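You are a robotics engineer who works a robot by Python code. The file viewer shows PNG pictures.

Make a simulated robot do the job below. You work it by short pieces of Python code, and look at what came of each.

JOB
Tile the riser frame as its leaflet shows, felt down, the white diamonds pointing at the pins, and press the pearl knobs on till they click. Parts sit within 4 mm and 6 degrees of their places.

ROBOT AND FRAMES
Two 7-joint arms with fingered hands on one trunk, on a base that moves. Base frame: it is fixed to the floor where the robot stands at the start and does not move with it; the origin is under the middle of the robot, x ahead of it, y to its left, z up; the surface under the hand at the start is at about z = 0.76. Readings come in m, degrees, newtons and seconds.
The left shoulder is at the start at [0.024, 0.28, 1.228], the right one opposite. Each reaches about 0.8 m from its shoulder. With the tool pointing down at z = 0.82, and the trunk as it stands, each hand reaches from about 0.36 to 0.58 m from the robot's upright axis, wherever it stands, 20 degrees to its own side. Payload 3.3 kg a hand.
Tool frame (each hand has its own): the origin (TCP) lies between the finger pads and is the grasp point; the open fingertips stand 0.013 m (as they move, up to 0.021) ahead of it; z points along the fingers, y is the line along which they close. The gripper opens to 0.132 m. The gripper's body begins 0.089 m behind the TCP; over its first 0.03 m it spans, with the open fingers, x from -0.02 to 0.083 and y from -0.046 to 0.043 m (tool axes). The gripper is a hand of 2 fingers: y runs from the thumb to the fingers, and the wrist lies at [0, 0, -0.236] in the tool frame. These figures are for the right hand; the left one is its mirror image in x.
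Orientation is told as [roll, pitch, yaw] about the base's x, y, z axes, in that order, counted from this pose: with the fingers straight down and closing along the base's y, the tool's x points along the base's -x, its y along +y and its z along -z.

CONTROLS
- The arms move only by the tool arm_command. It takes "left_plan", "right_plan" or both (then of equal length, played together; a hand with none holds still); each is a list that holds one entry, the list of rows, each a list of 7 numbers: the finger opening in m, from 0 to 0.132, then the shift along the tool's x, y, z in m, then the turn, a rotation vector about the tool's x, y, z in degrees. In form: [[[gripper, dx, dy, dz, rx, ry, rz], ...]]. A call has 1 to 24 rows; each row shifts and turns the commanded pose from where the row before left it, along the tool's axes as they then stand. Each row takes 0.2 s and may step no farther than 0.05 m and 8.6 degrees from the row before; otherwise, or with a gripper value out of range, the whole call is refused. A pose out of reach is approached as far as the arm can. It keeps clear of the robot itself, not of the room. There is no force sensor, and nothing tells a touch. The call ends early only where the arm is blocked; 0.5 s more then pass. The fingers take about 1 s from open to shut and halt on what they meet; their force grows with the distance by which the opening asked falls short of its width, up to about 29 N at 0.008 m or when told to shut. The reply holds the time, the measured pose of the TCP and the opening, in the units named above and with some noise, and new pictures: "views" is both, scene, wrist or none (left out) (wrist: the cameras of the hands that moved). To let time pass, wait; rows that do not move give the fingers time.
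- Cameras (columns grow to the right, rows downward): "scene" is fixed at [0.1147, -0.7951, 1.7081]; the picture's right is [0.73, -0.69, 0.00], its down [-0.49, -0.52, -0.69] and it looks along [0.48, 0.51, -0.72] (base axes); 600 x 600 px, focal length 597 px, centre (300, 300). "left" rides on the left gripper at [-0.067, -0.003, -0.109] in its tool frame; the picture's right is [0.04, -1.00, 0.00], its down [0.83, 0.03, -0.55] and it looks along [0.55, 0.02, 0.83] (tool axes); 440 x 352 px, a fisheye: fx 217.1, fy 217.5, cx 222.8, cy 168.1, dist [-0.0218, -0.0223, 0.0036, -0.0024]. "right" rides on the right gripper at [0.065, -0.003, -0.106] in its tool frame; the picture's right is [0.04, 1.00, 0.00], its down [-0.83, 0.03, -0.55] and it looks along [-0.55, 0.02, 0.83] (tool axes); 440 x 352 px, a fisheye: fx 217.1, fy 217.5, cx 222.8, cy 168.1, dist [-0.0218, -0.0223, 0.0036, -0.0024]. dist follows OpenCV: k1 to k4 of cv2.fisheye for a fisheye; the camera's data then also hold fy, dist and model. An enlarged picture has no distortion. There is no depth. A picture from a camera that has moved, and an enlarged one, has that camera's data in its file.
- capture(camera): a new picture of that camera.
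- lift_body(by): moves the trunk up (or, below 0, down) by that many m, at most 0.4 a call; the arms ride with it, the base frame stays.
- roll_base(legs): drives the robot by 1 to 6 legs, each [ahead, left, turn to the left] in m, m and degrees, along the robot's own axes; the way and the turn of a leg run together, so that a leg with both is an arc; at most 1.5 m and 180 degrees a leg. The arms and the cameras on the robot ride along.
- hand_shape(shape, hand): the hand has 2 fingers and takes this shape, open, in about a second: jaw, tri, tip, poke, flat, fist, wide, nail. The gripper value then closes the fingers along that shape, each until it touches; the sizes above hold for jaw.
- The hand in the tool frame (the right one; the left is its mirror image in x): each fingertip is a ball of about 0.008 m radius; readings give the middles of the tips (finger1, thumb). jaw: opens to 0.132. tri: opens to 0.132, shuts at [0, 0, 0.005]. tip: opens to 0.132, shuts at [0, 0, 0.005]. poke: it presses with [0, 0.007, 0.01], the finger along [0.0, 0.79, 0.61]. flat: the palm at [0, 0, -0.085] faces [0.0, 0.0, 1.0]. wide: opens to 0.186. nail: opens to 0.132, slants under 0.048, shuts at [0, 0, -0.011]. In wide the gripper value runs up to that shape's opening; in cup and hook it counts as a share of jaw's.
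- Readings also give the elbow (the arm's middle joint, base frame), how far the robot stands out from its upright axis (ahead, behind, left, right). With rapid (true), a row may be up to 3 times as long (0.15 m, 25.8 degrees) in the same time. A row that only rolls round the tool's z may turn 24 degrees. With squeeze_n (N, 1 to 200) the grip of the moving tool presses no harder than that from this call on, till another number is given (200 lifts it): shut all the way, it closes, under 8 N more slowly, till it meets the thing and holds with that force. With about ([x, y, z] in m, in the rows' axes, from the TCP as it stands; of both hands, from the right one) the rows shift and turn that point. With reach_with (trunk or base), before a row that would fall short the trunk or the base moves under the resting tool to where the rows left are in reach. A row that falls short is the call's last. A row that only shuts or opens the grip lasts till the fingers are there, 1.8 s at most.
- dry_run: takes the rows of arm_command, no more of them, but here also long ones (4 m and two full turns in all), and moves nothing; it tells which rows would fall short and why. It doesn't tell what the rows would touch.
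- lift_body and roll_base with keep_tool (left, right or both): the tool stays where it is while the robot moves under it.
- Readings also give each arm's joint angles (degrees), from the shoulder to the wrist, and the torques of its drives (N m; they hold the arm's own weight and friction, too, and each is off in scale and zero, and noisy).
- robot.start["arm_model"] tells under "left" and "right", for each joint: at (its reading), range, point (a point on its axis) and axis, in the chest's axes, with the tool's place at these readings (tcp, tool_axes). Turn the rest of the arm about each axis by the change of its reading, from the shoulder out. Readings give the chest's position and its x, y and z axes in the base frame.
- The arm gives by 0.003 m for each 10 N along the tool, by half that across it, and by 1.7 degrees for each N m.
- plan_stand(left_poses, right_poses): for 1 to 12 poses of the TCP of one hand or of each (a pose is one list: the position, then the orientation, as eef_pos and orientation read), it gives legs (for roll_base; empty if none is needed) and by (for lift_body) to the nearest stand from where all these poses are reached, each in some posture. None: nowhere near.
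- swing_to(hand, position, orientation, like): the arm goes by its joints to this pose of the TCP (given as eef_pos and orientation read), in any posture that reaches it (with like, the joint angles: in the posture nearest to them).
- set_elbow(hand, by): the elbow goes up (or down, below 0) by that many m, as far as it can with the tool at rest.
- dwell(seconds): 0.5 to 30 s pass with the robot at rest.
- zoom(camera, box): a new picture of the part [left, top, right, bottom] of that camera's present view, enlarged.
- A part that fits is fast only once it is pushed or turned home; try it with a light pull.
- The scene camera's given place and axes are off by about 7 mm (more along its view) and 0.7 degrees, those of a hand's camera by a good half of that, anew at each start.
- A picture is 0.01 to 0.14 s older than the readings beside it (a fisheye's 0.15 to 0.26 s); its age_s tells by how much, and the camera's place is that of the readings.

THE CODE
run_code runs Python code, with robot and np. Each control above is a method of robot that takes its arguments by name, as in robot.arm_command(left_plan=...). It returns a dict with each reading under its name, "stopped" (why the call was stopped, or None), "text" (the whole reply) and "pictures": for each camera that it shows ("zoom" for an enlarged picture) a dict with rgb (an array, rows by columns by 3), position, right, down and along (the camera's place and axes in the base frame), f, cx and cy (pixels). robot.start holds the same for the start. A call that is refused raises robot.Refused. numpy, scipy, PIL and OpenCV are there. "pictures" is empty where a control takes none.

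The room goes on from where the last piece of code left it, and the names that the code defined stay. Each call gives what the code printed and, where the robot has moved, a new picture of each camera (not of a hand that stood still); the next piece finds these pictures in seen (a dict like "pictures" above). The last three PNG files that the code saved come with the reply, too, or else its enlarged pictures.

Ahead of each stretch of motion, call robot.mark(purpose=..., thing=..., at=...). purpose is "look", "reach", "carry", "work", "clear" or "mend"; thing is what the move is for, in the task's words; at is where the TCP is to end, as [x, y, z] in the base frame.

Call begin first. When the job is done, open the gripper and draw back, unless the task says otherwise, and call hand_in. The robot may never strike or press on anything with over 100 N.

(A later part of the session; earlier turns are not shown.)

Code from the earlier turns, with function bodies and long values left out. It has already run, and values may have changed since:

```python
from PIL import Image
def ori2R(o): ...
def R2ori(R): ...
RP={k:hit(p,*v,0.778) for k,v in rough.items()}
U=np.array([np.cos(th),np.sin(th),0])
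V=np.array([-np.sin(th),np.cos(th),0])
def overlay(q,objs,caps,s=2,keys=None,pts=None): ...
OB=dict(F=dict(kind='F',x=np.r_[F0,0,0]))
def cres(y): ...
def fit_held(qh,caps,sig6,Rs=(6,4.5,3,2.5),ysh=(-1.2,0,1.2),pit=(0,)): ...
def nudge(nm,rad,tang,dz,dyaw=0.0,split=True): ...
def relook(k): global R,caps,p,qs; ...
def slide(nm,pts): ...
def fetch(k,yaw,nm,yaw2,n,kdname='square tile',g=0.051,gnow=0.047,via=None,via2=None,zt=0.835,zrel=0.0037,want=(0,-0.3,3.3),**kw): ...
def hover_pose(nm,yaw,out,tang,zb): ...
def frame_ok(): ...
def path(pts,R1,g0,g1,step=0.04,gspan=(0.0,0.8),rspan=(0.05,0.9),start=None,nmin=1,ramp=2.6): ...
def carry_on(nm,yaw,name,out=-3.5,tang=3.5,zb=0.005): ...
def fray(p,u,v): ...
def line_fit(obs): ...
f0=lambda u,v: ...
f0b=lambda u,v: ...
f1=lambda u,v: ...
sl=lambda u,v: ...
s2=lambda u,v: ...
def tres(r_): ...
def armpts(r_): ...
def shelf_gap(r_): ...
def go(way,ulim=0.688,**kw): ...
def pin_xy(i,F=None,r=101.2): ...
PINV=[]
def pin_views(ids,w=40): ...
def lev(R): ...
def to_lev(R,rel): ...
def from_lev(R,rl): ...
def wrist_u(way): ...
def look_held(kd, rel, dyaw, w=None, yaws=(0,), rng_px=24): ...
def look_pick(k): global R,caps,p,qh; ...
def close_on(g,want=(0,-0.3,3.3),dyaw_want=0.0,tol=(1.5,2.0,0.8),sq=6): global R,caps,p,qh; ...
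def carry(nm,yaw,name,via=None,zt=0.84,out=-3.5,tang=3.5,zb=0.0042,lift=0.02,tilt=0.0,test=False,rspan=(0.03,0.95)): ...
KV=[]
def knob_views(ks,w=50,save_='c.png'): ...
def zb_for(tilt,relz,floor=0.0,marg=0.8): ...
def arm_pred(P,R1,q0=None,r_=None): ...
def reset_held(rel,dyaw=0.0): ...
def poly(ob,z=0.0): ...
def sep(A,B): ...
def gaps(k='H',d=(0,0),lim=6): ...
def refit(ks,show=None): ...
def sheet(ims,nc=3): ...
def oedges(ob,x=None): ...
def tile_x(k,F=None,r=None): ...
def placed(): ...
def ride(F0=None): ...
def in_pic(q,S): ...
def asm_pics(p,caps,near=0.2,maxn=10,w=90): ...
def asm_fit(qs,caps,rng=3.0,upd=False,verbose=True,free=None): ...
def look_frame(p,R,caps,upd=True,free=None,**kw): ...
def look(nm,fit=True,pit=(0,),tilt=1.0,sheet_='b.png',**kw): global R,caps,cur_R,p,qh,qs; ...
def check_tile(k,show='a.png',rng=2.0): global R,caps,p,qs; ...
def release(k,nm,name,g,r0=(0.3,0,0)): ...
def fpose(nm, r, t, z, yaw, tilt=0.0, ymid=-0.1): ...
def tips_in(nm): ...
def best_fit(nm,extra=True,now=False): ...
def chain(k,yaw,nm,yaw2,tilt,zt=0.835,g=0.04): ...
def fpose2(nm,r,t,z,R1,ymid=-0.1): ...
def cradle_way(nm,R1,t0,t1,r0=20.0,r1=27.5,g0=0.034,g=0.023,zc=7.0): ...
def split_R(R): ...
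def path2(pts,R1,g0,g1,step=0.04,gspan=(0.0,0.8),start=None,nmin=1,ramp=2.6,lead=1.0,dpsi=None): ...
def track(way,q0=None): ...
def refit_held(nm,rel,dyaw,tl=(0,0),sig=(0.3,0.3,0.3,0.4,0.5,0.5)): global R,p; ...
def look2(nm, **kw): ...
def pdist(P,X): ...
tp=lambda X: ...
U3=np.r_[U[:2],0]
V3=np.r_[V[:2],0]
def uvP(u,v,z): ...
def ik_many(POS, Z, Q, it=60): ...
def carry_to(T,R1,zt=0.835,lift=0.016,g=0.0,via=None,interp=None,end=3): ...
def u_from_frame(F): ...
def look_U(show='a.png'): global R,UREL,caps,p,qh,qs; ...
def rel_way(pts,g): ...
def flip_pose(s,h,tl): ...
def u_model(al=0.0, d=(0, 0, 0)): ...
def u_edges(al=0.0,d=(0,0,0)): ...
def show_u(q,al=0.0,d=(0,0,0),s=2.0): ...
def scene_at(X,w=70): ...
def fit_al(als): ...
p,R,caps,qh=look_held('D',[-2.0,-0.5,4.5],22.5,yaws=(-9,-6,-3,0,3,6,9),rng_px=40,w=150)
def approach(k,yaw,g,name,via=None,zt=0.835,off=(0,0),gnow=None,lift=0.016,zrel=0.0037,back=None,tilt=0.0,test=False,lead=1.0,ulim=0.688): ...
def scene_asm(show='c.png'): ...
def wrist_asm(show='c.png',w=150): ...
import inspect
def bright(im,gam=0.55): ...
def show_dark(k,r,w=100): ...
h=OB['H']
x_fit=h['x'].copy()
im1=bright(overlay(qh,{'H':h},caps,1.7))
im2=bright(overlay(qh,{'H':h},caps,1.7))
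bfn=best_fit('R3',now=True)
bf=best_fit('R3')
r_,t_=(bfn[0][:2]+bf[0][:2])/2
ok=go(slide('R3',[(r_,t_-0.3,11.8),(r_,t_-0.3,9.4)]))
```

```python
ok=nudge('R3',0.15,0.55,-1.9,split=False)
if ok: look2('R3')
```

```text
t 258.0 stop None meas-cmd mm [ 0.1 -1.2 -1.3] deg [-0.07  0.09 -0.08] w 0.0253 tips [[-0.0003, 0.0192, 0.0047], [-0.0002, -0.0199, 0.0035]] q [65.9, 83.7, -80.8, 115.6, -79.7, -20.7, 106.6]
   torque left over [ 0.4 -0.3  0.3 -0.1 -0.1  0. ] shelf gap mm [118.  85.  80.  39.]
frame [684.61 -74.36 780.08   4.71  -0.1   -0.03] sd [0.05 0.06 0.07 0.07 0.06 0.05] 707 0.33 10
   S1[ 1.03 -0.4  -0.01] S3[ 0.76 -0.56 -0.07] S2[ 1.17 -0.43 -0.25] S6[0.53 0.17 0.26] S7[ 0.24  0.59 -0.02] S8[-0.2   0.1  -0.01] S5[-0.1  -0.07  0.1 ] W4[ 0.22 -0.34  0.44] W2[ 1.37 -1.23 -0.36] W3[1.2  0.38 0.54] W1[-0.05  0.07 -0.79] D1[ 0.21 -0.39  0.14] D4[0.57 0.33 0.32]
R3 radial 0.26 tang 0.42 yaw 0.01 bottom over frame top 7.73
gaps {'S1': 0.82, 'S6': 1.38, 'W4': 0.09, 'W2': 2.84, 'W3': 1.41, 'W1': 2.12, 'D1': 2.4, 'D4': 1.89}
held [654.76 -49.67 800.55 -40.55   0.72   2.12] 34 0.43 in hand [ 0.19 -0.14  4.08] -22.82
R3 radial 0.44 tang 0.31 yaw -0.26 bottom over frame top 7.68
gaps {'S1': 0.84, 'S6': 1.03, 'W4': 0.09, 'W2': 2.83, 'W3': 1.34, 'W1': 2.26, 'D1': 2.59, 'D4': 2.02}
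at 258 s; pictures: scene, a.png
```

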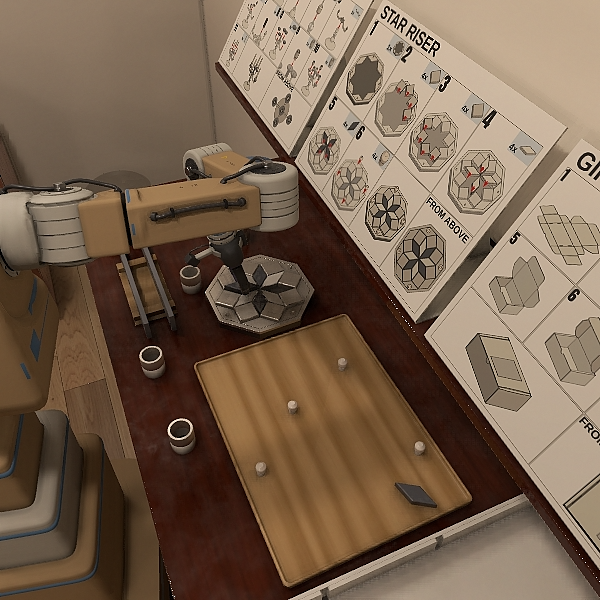

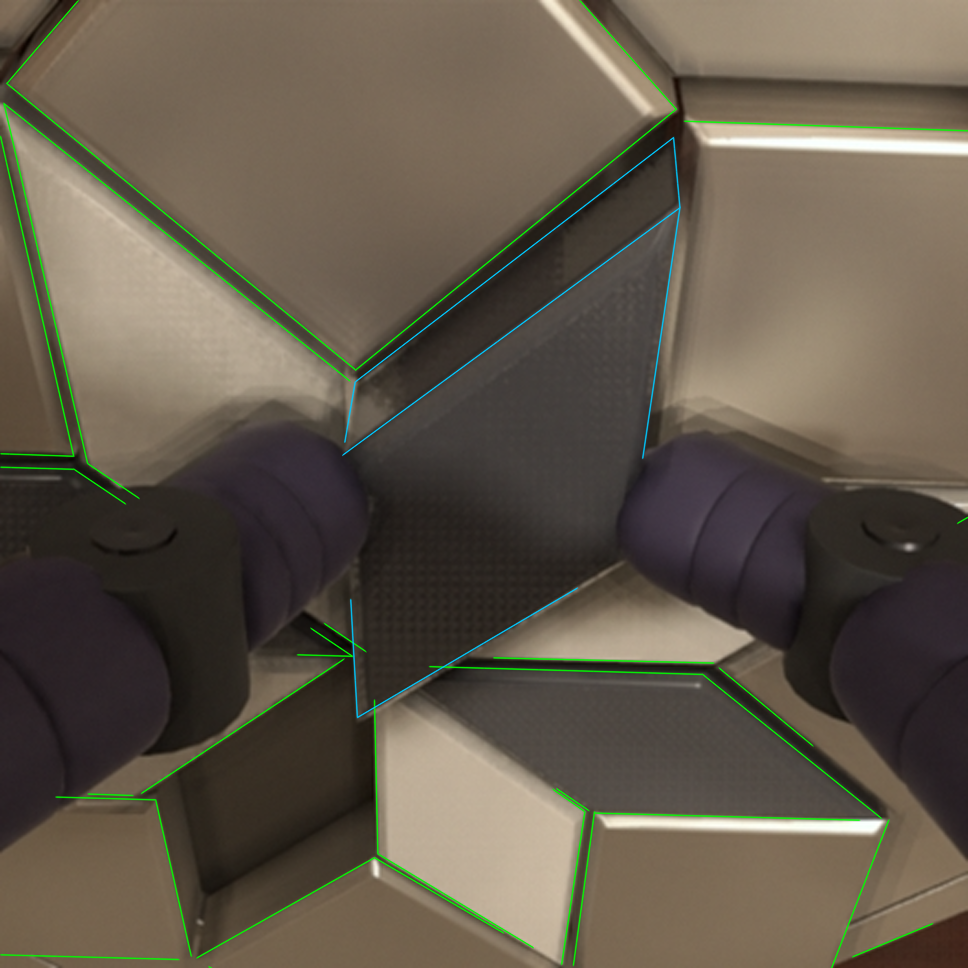

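```python
release('D2','R3','dark diamond 3',0.034,r0=(0.3,0.1,0))
fit2=OB['D2']['rel3'].copy();show_dark('D2',(0.3,0.1,0),120)
```

```text
grip t 259.0 None w 0.0333 [[-0.0001, 0.0252, 0.0054], [-0.0003, -0.0253, 0.0041]]
frame [684.7  -74.38 780.17   4.73  -0.07   0.  ] sd [0.04 0.05 0.06 0.06 0.06 0.04] 668 0.25 10
   S1[ 1.06 -0.44 -0.08] S3[ 0.73 -0.61  0.04] S2[ 1.3  -0.31 -0.21] S6[0.59 0.11 0.25] S4[ 1.19  0.38 -0.21] S7[ 0.16  0.63 -0.  ] S8[-0.29 -0.01 -0.01] S5[-0.23 -0.    0.15] W4[ 0.15 -0.34  0.35] W2[ 1.38 -1.33 -0.32] W3[ 1.96 -0.02  0.72] W1[ 0.01  0.   -0.74] D1[ 0.25 -0.13 -0.39] D4[0.71 0.36 0.33]
D2 R3 radial 2.24 tang 1.02 yaw -0.56 top over frame 8.65 tilt 0.0 -0.0 13 0.45
gaps {'S1': -0.52, 'S6': 0.9, 'W4': -0.04, 'W2': 3.56, 'W3': 3.29, 'W1': 3.82, 'D1': 4.02, 'D4': 3.4}
at 259 s; pictures: scene, right, a.png, b.png
```

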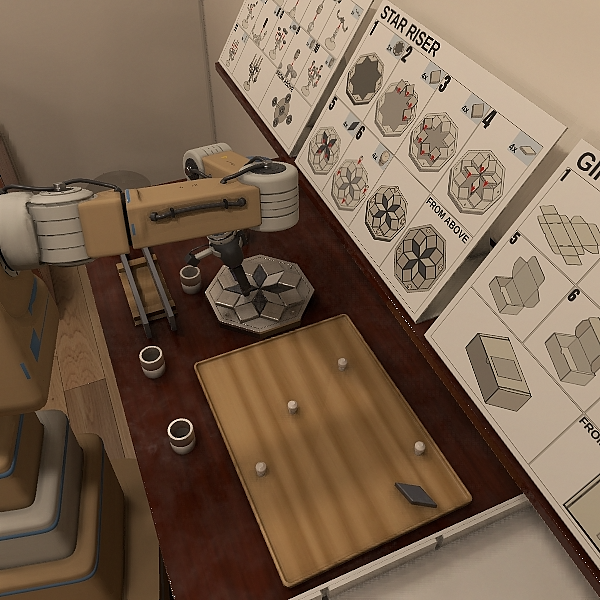

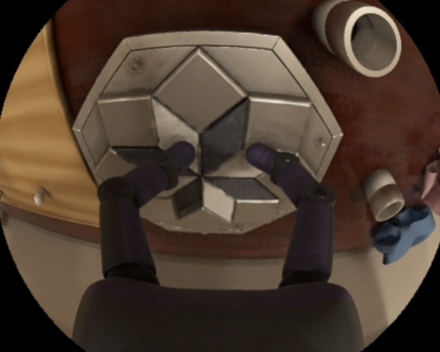

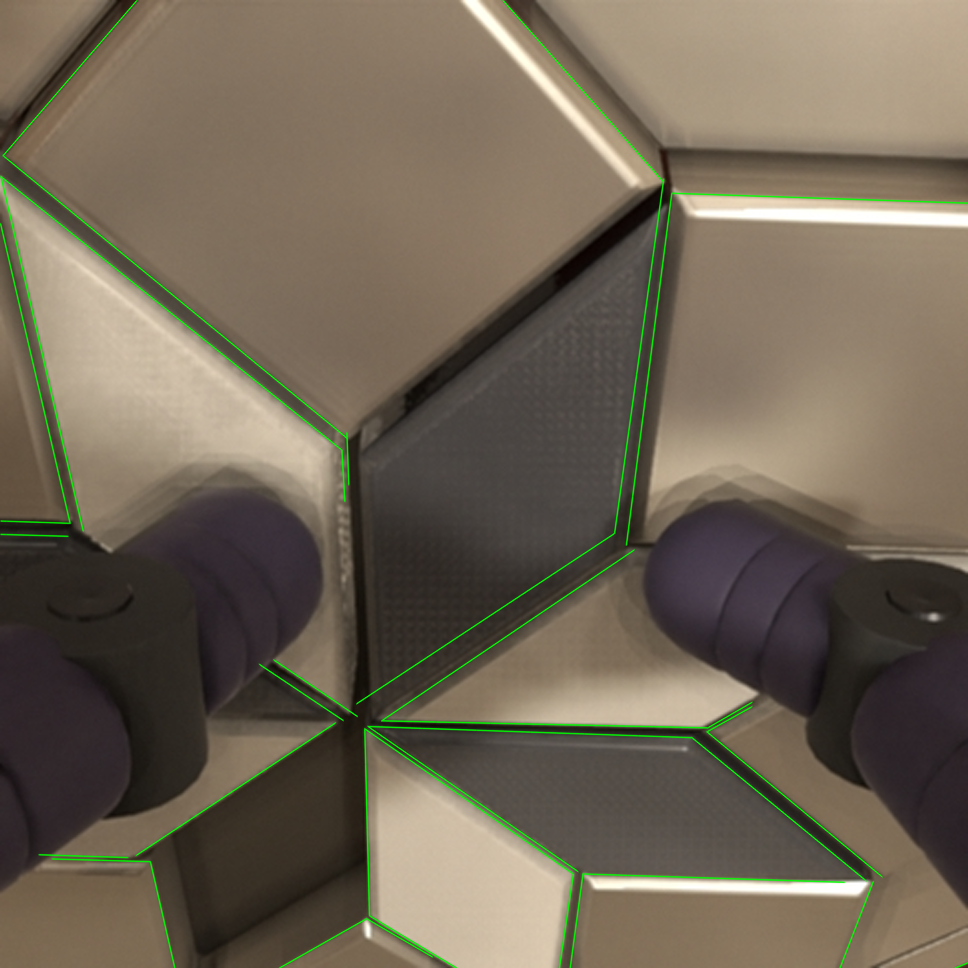

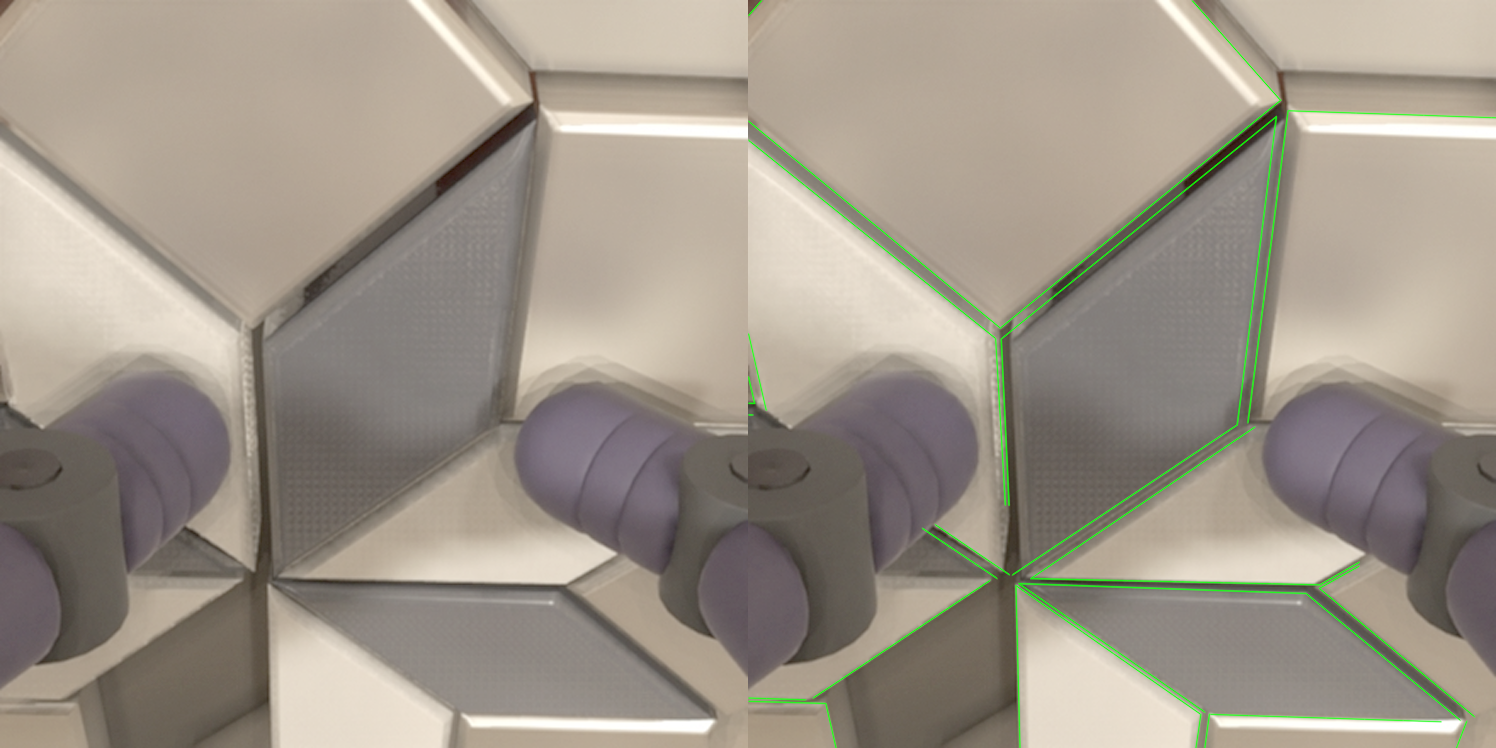

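```python
OB['D2']['rel3']=np.array([0.1,-0.8,0.]);OB['D2']['x']=tile_x('D2')
print(best_fit('R7'),best_fit('R7',now=True))
way=approach('D3',-51.9,0.039,'dark diamond 4',gnow=0.034,zrel=0.0030,off=(-0.8,0.5),tilt=-19,test=True,zt=0.838);q=track(way)
print(np.array([w[1] for w in way]).round(3))
R1=ori2R([0,-19,-51.9]);T=way[-1][1]
for y in (0.028,0.045,-0.028,-0.045): 
    P=T+R1@[0,y,0.005 if abs(y)<0.03 else -0.017];print(y,P.round(4), np.linalg.norm((P-RP['K4'])[:2]).round(4),round(P[:2]@U,3),round(P[:2]@V,3))
```

```text
(array([-0.82, -0.3 , -0.01]), {'S8': 0.73, 'S5': 1.3, 'W4': 1.35, 'W2': 1.75, 'W1': 0.74, 'D1': 1.67, 'D4': 1.36, 'D2': 1.6}) (array([-0.93, -0.31, -0.01]), {'S8': 0.73, 'S5': 1.31, 'W4': 1.32, 'W2': 1.77, 'W1': 0.74, 'D1': 1.68, 'D4': 1.41, 'D2': 1.57})
21 0.674 every row is in reach
least shelf gaps [33. 21. 79. 40.] at rows [13 15  0  0] end [  94.7  141.7 -123.4   56.9  -44.9    4.9   31.6] [ 59.  22.  83. 185.]
[[ 0.654 -0.048  0.812]
 [ 0.654 -0.048  0.822]
 [ 0.652 -0.064  0.826]
 [ 0.647 -0.097  0.831]
 [ 0.64  -0.144  0.834]
 [ 0.633 -0.19   0.836]
 [ 0.626 -0.236  0.837]
 [ 0.619 -0.283  0.838]
 [ 0.612 -0.329  0.838]
 [ 0.605 -0.375  0.838]
 [ 0.598 -0.422  0.837]
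 [ 0.591 -0.468  0.835]
 [ 0.584 -0.514  0.832]
 [ 0.577 -0.561  0.827]
 [ 0.573 -0.59   0.812]
 [ 0.571 -0.6    0.8  ]
 [ 0.571 -0.6    0.791]
 [ 0.571 -0.6    0.784]
 [ 0.571 -0.6    0.782]
 [ 0.571 -0.6    0.782]
 [ 0.571 -0.6    0.782]]
Traceback (most recent call last):
  File "code212", line 7, in <module>
    P=T+R1@[0,y,0.005 if abs(y)<0.03 else -0.017];print(y,P.round(4), np.linalg.norm((P-RP['K4'])[:2]).round(4),round(P[:2]@U,3),round(P[:2]@V,3))
                                                                                                                      ~~~~~^~
ValueError: matmul: Input operand 1 has a mismatch in its core dimension 0, with gufunc signature (n?,k),(k,m?)->(n?,m?) (size 3 is different from 2)
at 259 s; pictures: scene
```

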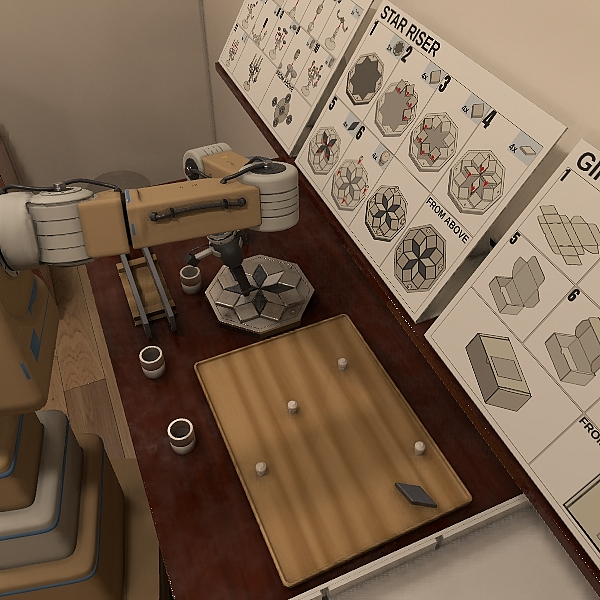

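```python
for y in (0.028,0.045,0.055,-0.028,-0.045): 
    P=T+R1@[0,y,0.005 if abs(y)<0.03 else -0.017];print(y,P.round(4), np.linalg.norm((P-RP['K4'])[:2]).round(4),round(P@U3,3),round(P@V3,3))
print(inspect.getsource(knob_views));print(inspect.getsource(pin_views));print({k:len(v) for k,v in KV.items()},{k:len(v) for k,v in PINV.items()} if isinstance(PINV,dict) else len(PINV))
```

```text
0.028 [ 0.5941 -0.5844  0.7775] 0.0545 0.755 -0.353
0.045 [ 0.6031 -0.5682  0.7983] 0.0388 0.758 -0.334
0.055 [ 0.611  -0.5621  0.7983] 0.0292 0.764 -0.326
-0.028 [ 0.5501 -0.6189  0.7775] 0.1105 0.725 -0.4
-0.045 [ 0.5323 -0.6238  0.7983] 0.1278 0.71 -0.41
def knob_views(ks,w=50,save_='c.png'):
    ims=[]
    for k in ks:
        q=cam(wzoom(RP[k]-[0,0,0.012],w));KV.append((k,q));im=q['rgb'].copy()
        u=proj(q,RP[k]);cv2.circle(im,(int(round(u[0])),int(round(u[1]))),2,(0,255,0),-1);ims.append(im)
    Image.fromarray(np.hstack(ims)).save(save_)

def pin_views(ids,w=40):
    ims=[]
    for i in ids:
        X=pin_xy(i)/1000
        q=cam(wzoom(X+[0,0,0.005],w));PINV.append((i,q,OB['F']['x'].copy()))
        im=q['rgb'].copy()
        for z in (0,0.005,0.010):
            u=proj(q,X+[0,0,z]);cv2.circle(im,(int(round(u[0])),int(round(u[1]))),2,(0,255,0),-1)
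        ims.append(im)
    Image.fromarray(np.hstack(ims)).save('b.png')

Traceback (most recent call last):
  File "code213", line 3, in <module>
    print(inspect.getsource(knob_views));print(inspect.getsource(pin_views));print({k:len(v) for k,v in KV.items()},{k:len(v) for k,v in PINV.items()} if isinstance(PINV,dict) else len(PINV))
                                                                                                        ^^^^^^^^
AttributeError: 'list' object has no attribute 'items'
at 259 s; pictures: none, as the robot has not moved
```

```python
ok=approach('D3',-51.9,0.039,'dark diamond 4',gnow=0.034,zrel=0.0028,off=(-0.8,0.5),tilt=-19,zt=0.838)
print(ok)
if ok: look_pick('D3')
```

```text
t 263.3 stop None meas-cmd mm [-0.2  1.4  1.5] deg [-0.1  -0.07 -0.  ] w 0.0395 tips [[0.0001, 0.0271, 0.0046], [0.0, -0.0278, 0.0041]] q [84.3, 138.0, -136.4, 63.6, -29.4, 11.8, 48.1]
   torque left over [-0.6 -0.2  0.1  0.3 -0.1 -0.1] shelf gap mm [ 60.  29.  85. 177.]
True
held [ 571.15 -602.62  779.58  -74.55   -0.44    0.08] sd [0.28 0.37 0.4  0.21 0.39 0.36] 49 0.46 in hand [-1.41 -2.06  4.2 ] -22.65
at 263 s; pictures: scene, right, a.png
```

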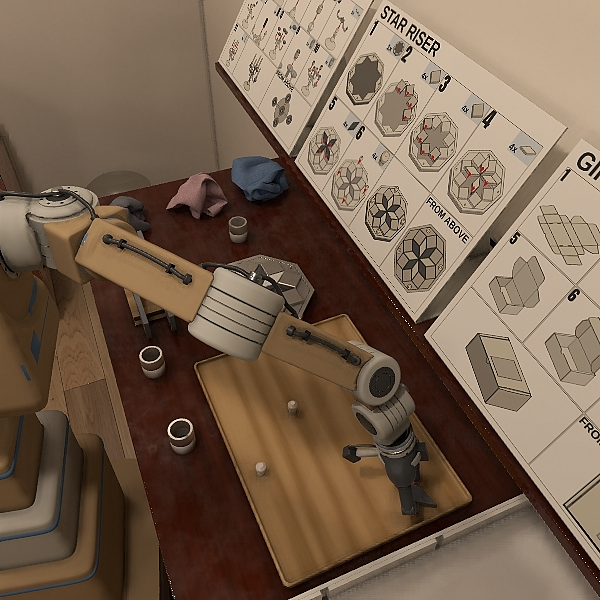

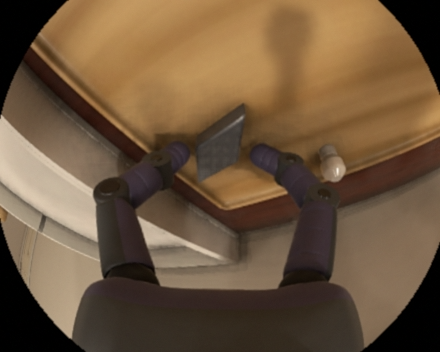

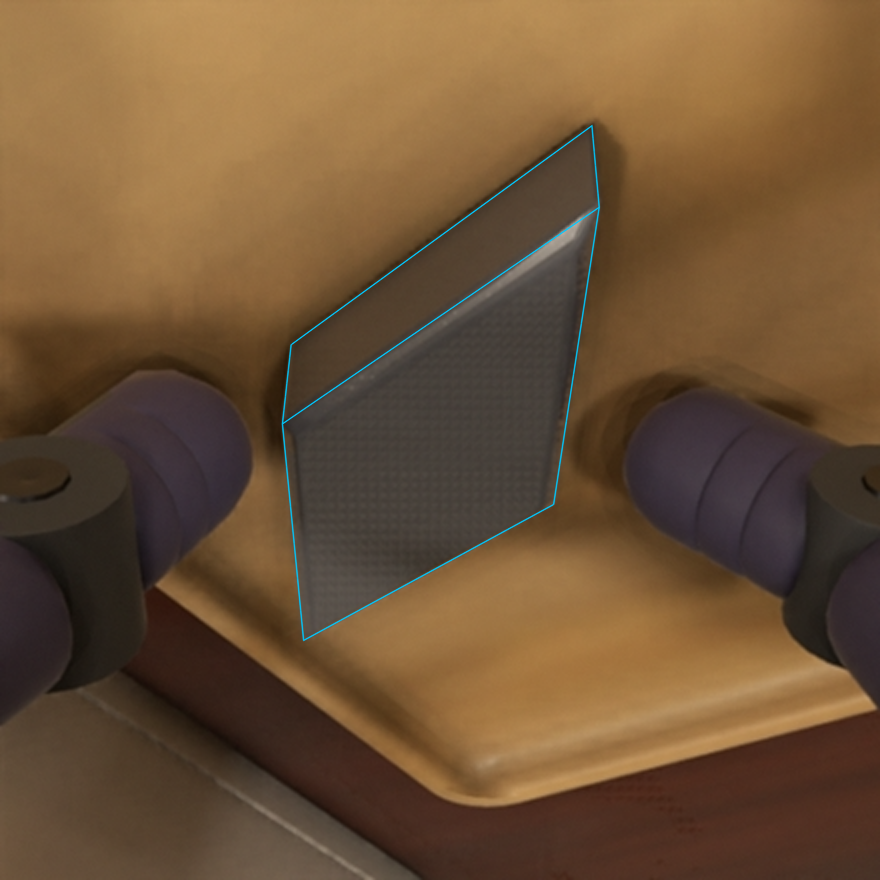

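```python
knob_views(['K4'],w=50,save_='c.png')
ok=close_on(0.039,want=(0.3,-0.3,3.5),dyaw_want=-22.5,tol=(1.2,1.5,0.8))
print(ok)
bf=best_fit('R7');print(bf)
way=carry('R7',-17.9,'dark diamond 4 to the riser frame',out=-0.5,tang=-0.3,tilt=-19,zb=0.0145,zt=0.836,test=True);track(way)
print(np.array([w[1] for w in way]).round(3))
```

```text
t 263.8 stop None meas-cmd mm [0.6 1.2 0.1] deg [-0.06 -0.05  0.21] w 0.0395 tips [[0.0001, 0.0271, 0.0046], [0.0, -0.0278, 0.0041]] q [84.9, 137.7, -136.9, 62.2, -29.3, 12.6, 47.7]
   torque left over [ 0.2 -0.9 -0.1 -0.2 -0.  -0. ] shelf gap mm [ 60.  29.  84. 176.]
grip t 265.1 None w 0.0266 [[0.0, 0.0196, 0.0048], [0.0, -0.022, 0.0027]]
held [ 570.13 -601.93  779.35  -74.21   -0.46    0.34] sd [0.29 0.35 0.43 0.21 0.4  0.38] 46 0.75 in hand [ 1.55 -1.16  3.02] -22.37
True
(array([-0.82, -0.3 , -0.01]), {'S8': 0.73, 'S5': 1.3, 'W4': 1.35, 'W2': 1.75, 'W1': 0.74, 'D1': 1.67, 'D4': 1.36, 'D2': 1.6})
20 [0.674 0.674 0.672 0.669 0.664 0.66  0.656 0.652 0.648 0.644 0.641 0.638 0.634 0.631 0.629 0.628 0.628 0.628 0.628 0.628] every row is in reach
right fingertips at the last pose, as now bent (base frame): [[0.721, -0.08, 0.807], [0.708, -0.119, 0.808]]
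least shelf gaps [34. 25. 51. 42.] at rows [ 3  0 17 16] end [ 56.9  89.3 -75.  108.1 -72.4 -25.4  93.2] [77. 41. 51. 42.]
[[ 0.571 -0.602  0.789]
 [ 0.571 -0.602  0.802]
 [ 0.574 -0.592  0.813]
 [ 0.581 -0.565  0.826]
 [ 0.593 -0.523  0.83 ]
 [ 0.605 -0.481  0.833]
 [ 0.617 -0.438  0.835]
 [ 0.629 -0.396  0.836]
 [ 0.641 -0.354  0.836]
 [ 0.653 -0.311  0.836]
 [ 0.665 -0.269  0.836]
 [ 0.677 -0.226  0.835]
 [ 0.689 -0.184  0.835]
 [ 0.701 -0.142  0.833]
 [ 0.71  -0.111  0.831]
 [ 0.714 -0.097  0.826]
 [ 0.714 -0.097  0.817]
 [ 0.714 -0.097  0.811]
 [ 0.714 -0.097  0.811]
 [ 0.714 -0.097  0.811]]
at 265 s; pictures: scene, right, c.png, b.png
```

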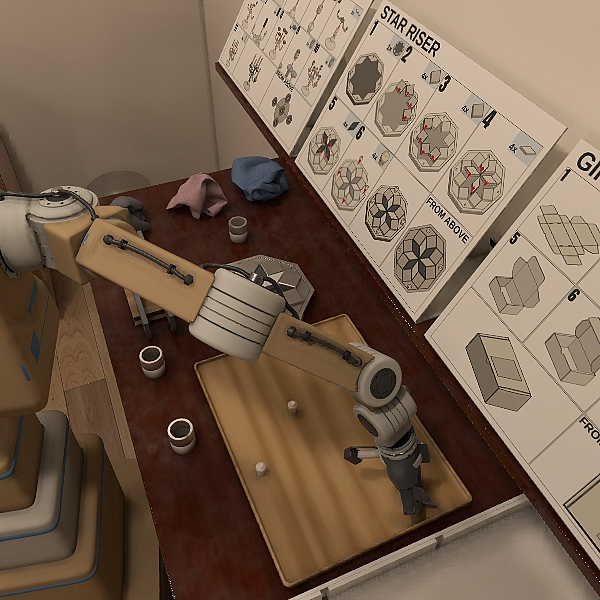

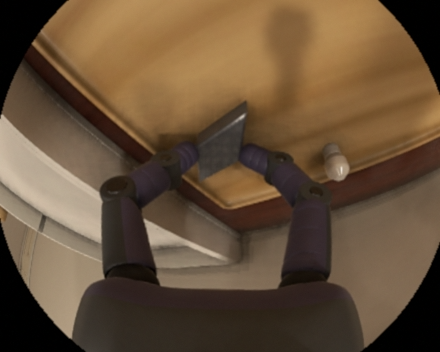

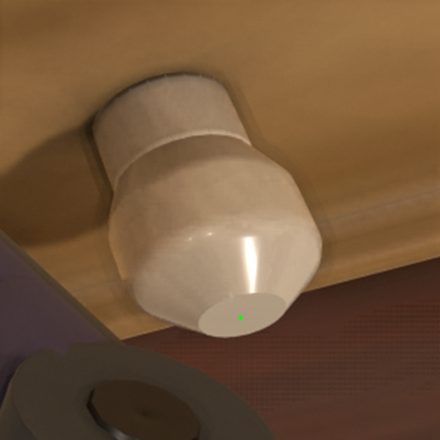

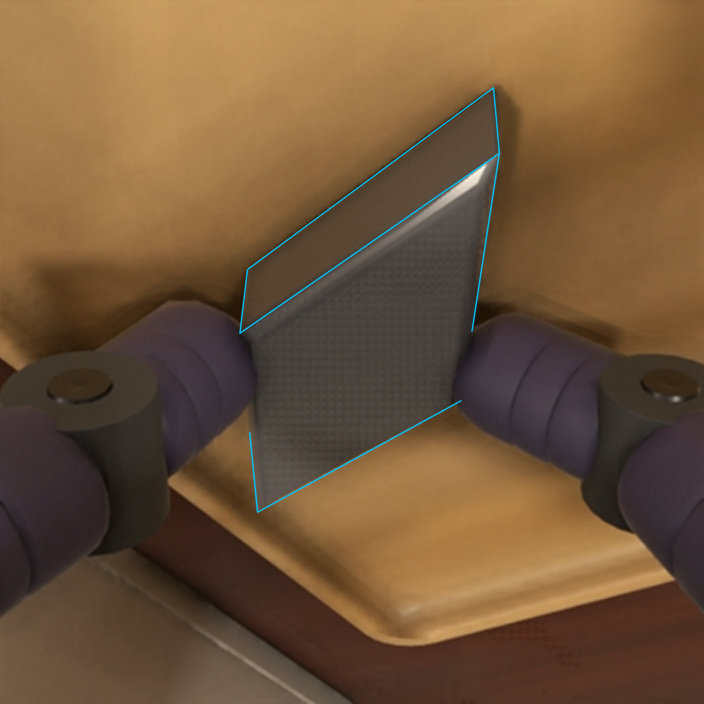

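```python
rel_pick=OB['H']['rel'].copy();dy_pick=OB['H']['dyaw']
ok=carry('R7',-17.9,'dark diamond 4 to the riser frame',out=-0.5,tang=-0.3,tilt=-19,zb=0.0150,zt=0.836)
print(ok)
if ok: look('R7',pit=(-2,0,2))
```

```text
t 269.2 stop None meas-cmd mm [-0.  -1.8 -0.6] deg [-0.01 -0.29  0.24] w 0.0265 tips [[0.0, 0.0196, 0.0048], [-0.0003, -0.0212, 0.0043]] q [57.4, 90.9, -76.0, 110.4, -71.9, -25.9, 93.9]
   torque left over [0.5 0.3 0.3 0.3 0.  0. ] shelf gap mm [79. 45. 54. 43.]
True
frame [685.01 -74.03 780.65   4.66  -0.07  -0.05] sd [0.11 0.1  0.07 0.08 0.06 0.06] 616 0.29 10
   S1[ 0.75 -0.37 -0.02] S3[ 0.83 -0.61 -0.02] S2[ 0.86 -0.5  -0.28] S4[ 0.91  0.07 -0.04] S7[0.5  0.1  0.08] S8[ 0.05  0.15 -0.12] W4[ 0.58 -0.62  0.22] W2[ 1.31 -1.16 -0.12] W3[1.49 0.56 0.64] W1[-0.13  0.05 -0.72] D1[ 0.43 -0.36  0.32] D4[0.83 0.1  0.62] D2[ 0.   -1.1   0.61]
held [713.42 -99.33 806.78 -41.04   2.37  -1.43] 42 51.4 0.26 in hand [ 1.7  -0.56  4.17] -23.36
R7 radial -0.41 tang -0.37 yaw -0.70 bottom over frame top 13.35
gaps {'S8': 0.21, 'S5': 1.27, 'W4': 2.0, 'W2': 1.88, 'W3': 2.52, 'W1': 1.04, 'D1': 1.39, 'D4': 2.3, 'D2': 2.01}
at 269 s; pictures: scene, right, a.png, b.png
```

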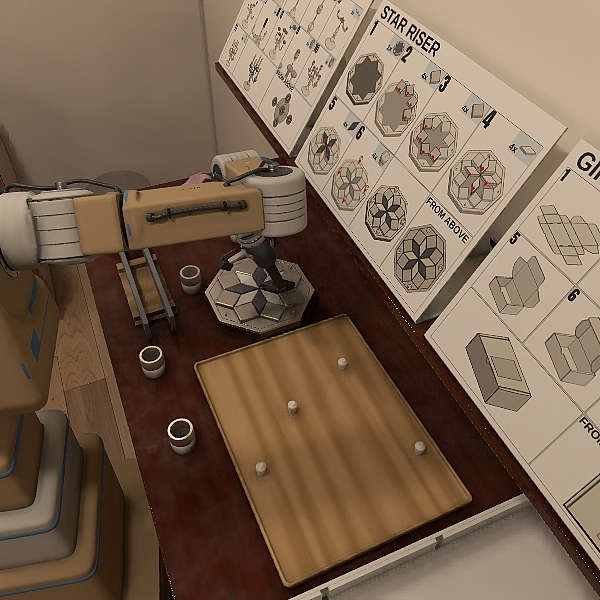

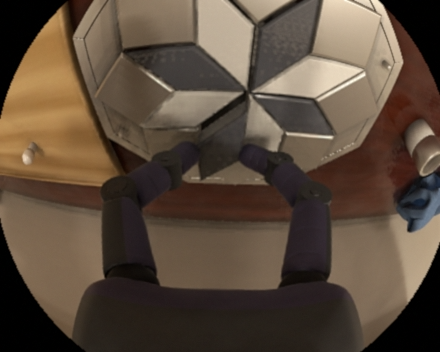

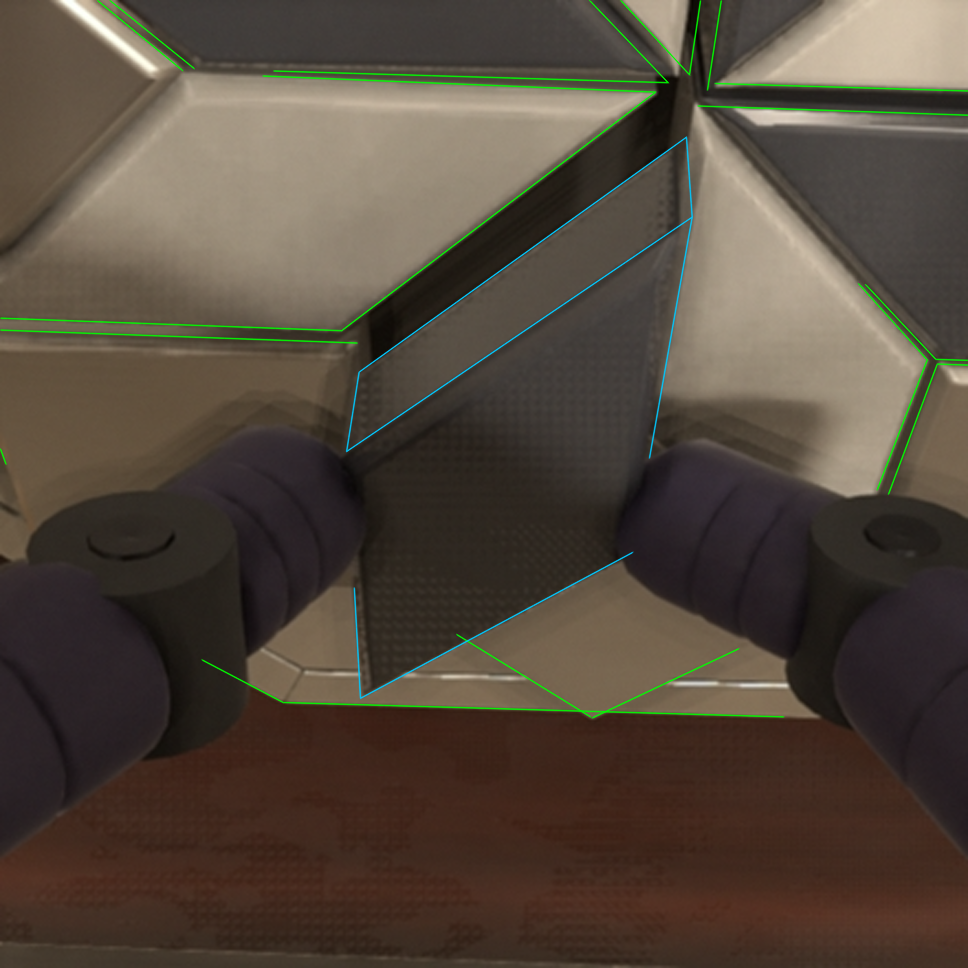

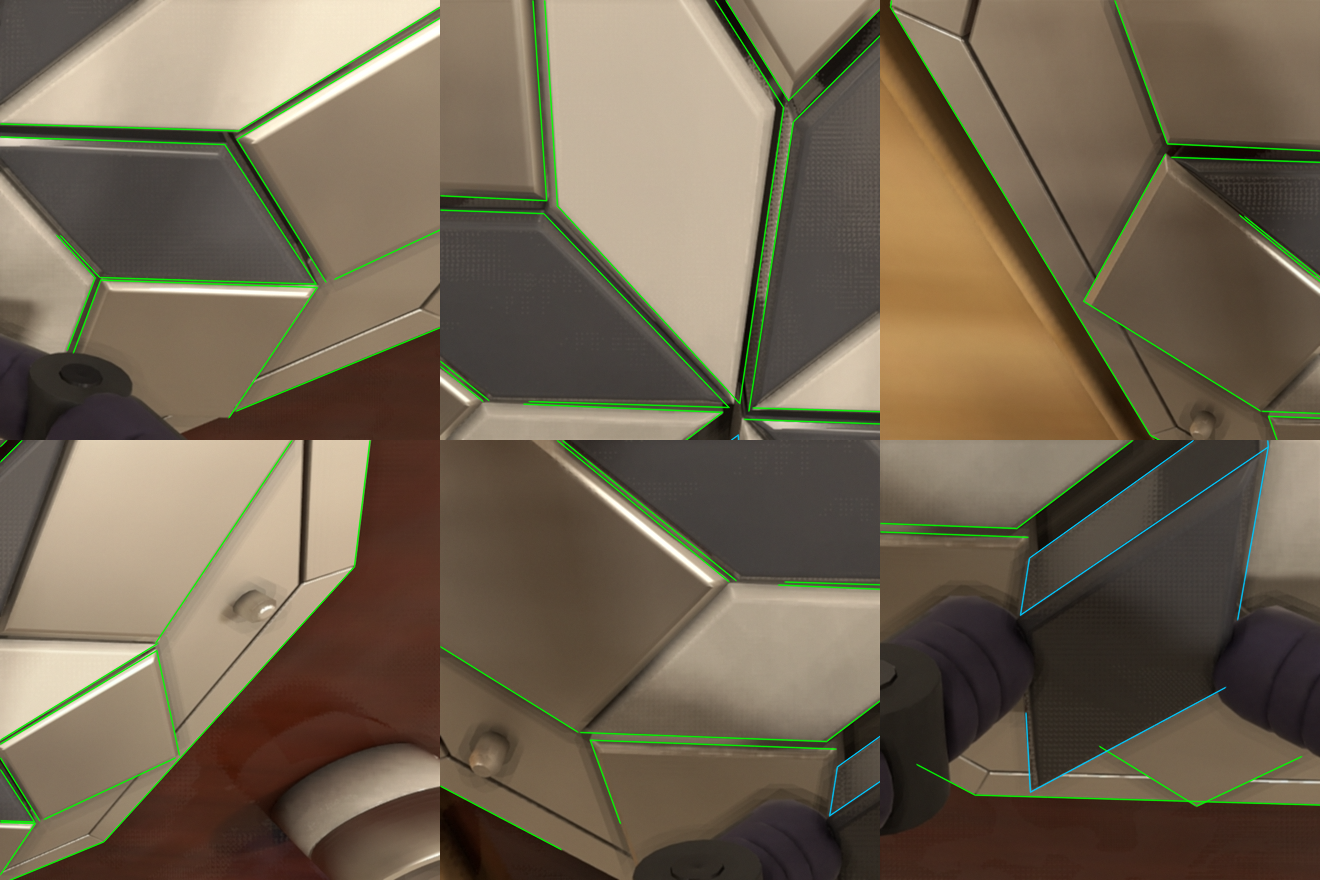

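```python
bfn=best_fit('R7',now=True);bf=best_fit('R7');print(bfn,bf)
r_,t_=(bfn[0][:2]+bf[0][:2])/2
robot.mark(purpose='carry',thing='dark diamond 4 to the riser frame',at=[0.714,-0.098,0.805])
ok=go(slide('R7',[(r_+0.1,t_,11.0),(r_+0.1,t_,8.7)]))
if ok: look2('R7')
```

```text
(array([-1.05, -0.42, -0.12]), {'S8': 0.78, 'S5': 1.6, 'W4': 1.56, 'W2': 1.63, 'W1': 0.78, 'D1': 1.55, 'D4': 1.63, 'D2': 2.16}) (array([-0.9 , -0.34, -0.04]), {'S8': 0.75, 'S5': 1.39, 'W4': 1.41, 'W2': 1.72, 'W1': 0.75, 'D1': 1.64, 'D4': 1.44, 'D2': 1.77})
t 270.1 stop None meas-cmd mm [-1.1 -1.5 -0.9] deg [-0.11 -0.27  0.03] w 0.0265 tips [[0.0, 0.0196, 0.0048], [-0.0003, -0.0212, 0.0043]] q [56.8, 90.6, -76.5, 110.0, -70.7, -26.2, 93.1]
   torque left over [ 0.3 -0.3  0.4  0.  -0.   0. ] shelf gap mm [81. 44. 54. 43.]
frame [684.06 -74.69 779.83   4.66  -0.14  -0.14] sd [0.09 0.1  0.06 0.08 0.05 0.06] 611 0.26 10
   S1[ 0.71 -0.45 -0.04] S3[ 0.84 -0.72  0.13] S2[ 0.81 -0.43 -0.3 ] S6[0.13 0.75 0.21] S4[ 0.98  0.07 -0.07] S7[0.55 0.13 0.09] S8[-0.12  0.08 -0.12] S5[ 0.14 -0.15  0.12] W4[ 0.77 -0.56  0.32] W2[ 1.24 -1.07 -0.07] W3[1.53 0.5  0.63] D1[ 0.64 -0.36  0.04] D4[0.78 0.04 0.68] D2[ 0.02 -1.19  0.55]
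R7 radial -1.12 tang -0.30 yaw -0.19 bottom over frame top 8.94
gaps {'S8': 0.79, 'S5': 1.52, 'W4': 1.53, 'W2': 1.63, 'W3': 2.57, 'W1': 0.74, 'D1': 1.64, 'D4': 1.78, 'D2': 2.03}
held [712.03 -99.47 801.36 -40.42   2.67  -1.34] 32 0.24 in hand [ 1.63 -0.56  4.35] -23.28
R7 radial -1.10 tang -0.18 yaw -0.07 bottom over frame top 8.75
gaps {'S8': 0.95, 'S5': 1.42, 'W4': 1.53, 'W2': 1.76, 'W3': 2.54, 'W1': 0.63, 'D1': 1.6, 'D4': 1.83, 'D2': 2.0}
at 270 s; pictures: scene, right, a.png
```

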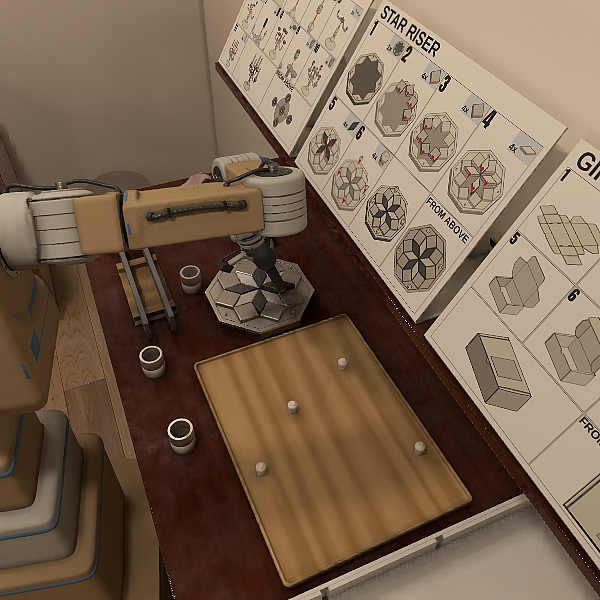

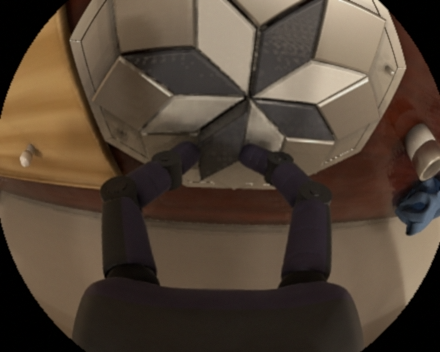

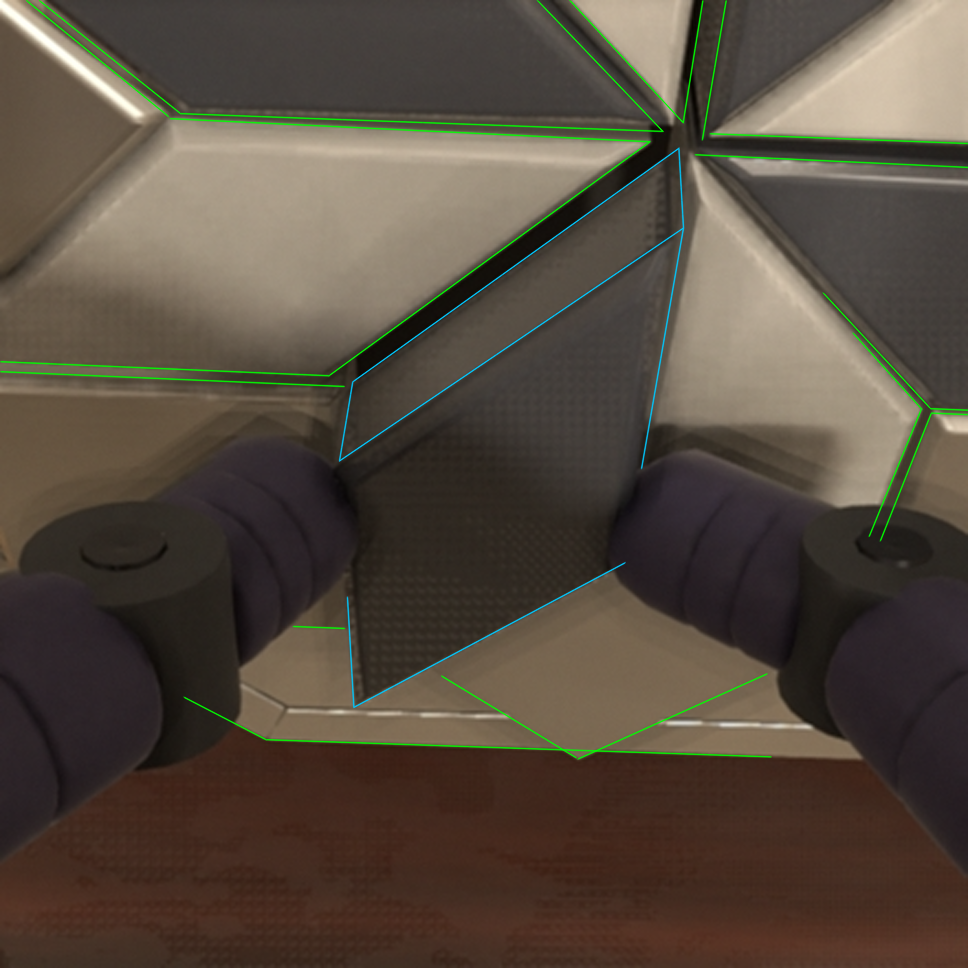

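```python
release('D3','R7','dark diamond 4',0.034,r0=(-0.6,-0.3,0))
fit3=OB['D3']['rel3'].copy();show_dark('D3',(-0.6,-0.3,0),120)
```

```text
grip t 271.3 None w 0.0347 [[-0.0005, 0.0257, 0.0051], [0.0005, -0.0262, 0.0042]]
frame [684.06 -74.76 779.91   4.67  -0.14  -0.12] sd [0.08 0.09 0.05 0.08 0.06 0.05] 667 0.26 10
   S1[ 0.73 -0.44 -0.02] S3[ 0.84 -0.74  0.13] S2[ 0.8  -0.45 -0.29] S6[0.41 0.91 0.19] S4[ 0.97  0.04 -0.08] S7[0.57 0.07 0.14] S8[ 0.2  -0.01 -0.15] S5[ 0.05 -0.06  0.12] W4[ 0.73 -0.56  0.3 ] W2[ 1.3  -1.13 -0.06] W3[1.4  0.45 0.53] D1[ 0.55 -0.37  0.04] D4[0.99 0.06 0.95] D2[-0.03 -1.2   0.59]
D3 R7 radial -3.77 tang -1.12 yaw 0.36 top over frame 8.79 tilt 0.0 -0.0 15 0.3
gaps {'S8': 1.36, 'S5': 3.15, 'W4': -0.51, 'W2': -0.3, 'W3': 2.52, 'W1': 0.85, 'D1': 1.6, 'D4': -0.07, 'D2': 2.1}
at 271 s; pictures: scene, right, a.png, b.png
```

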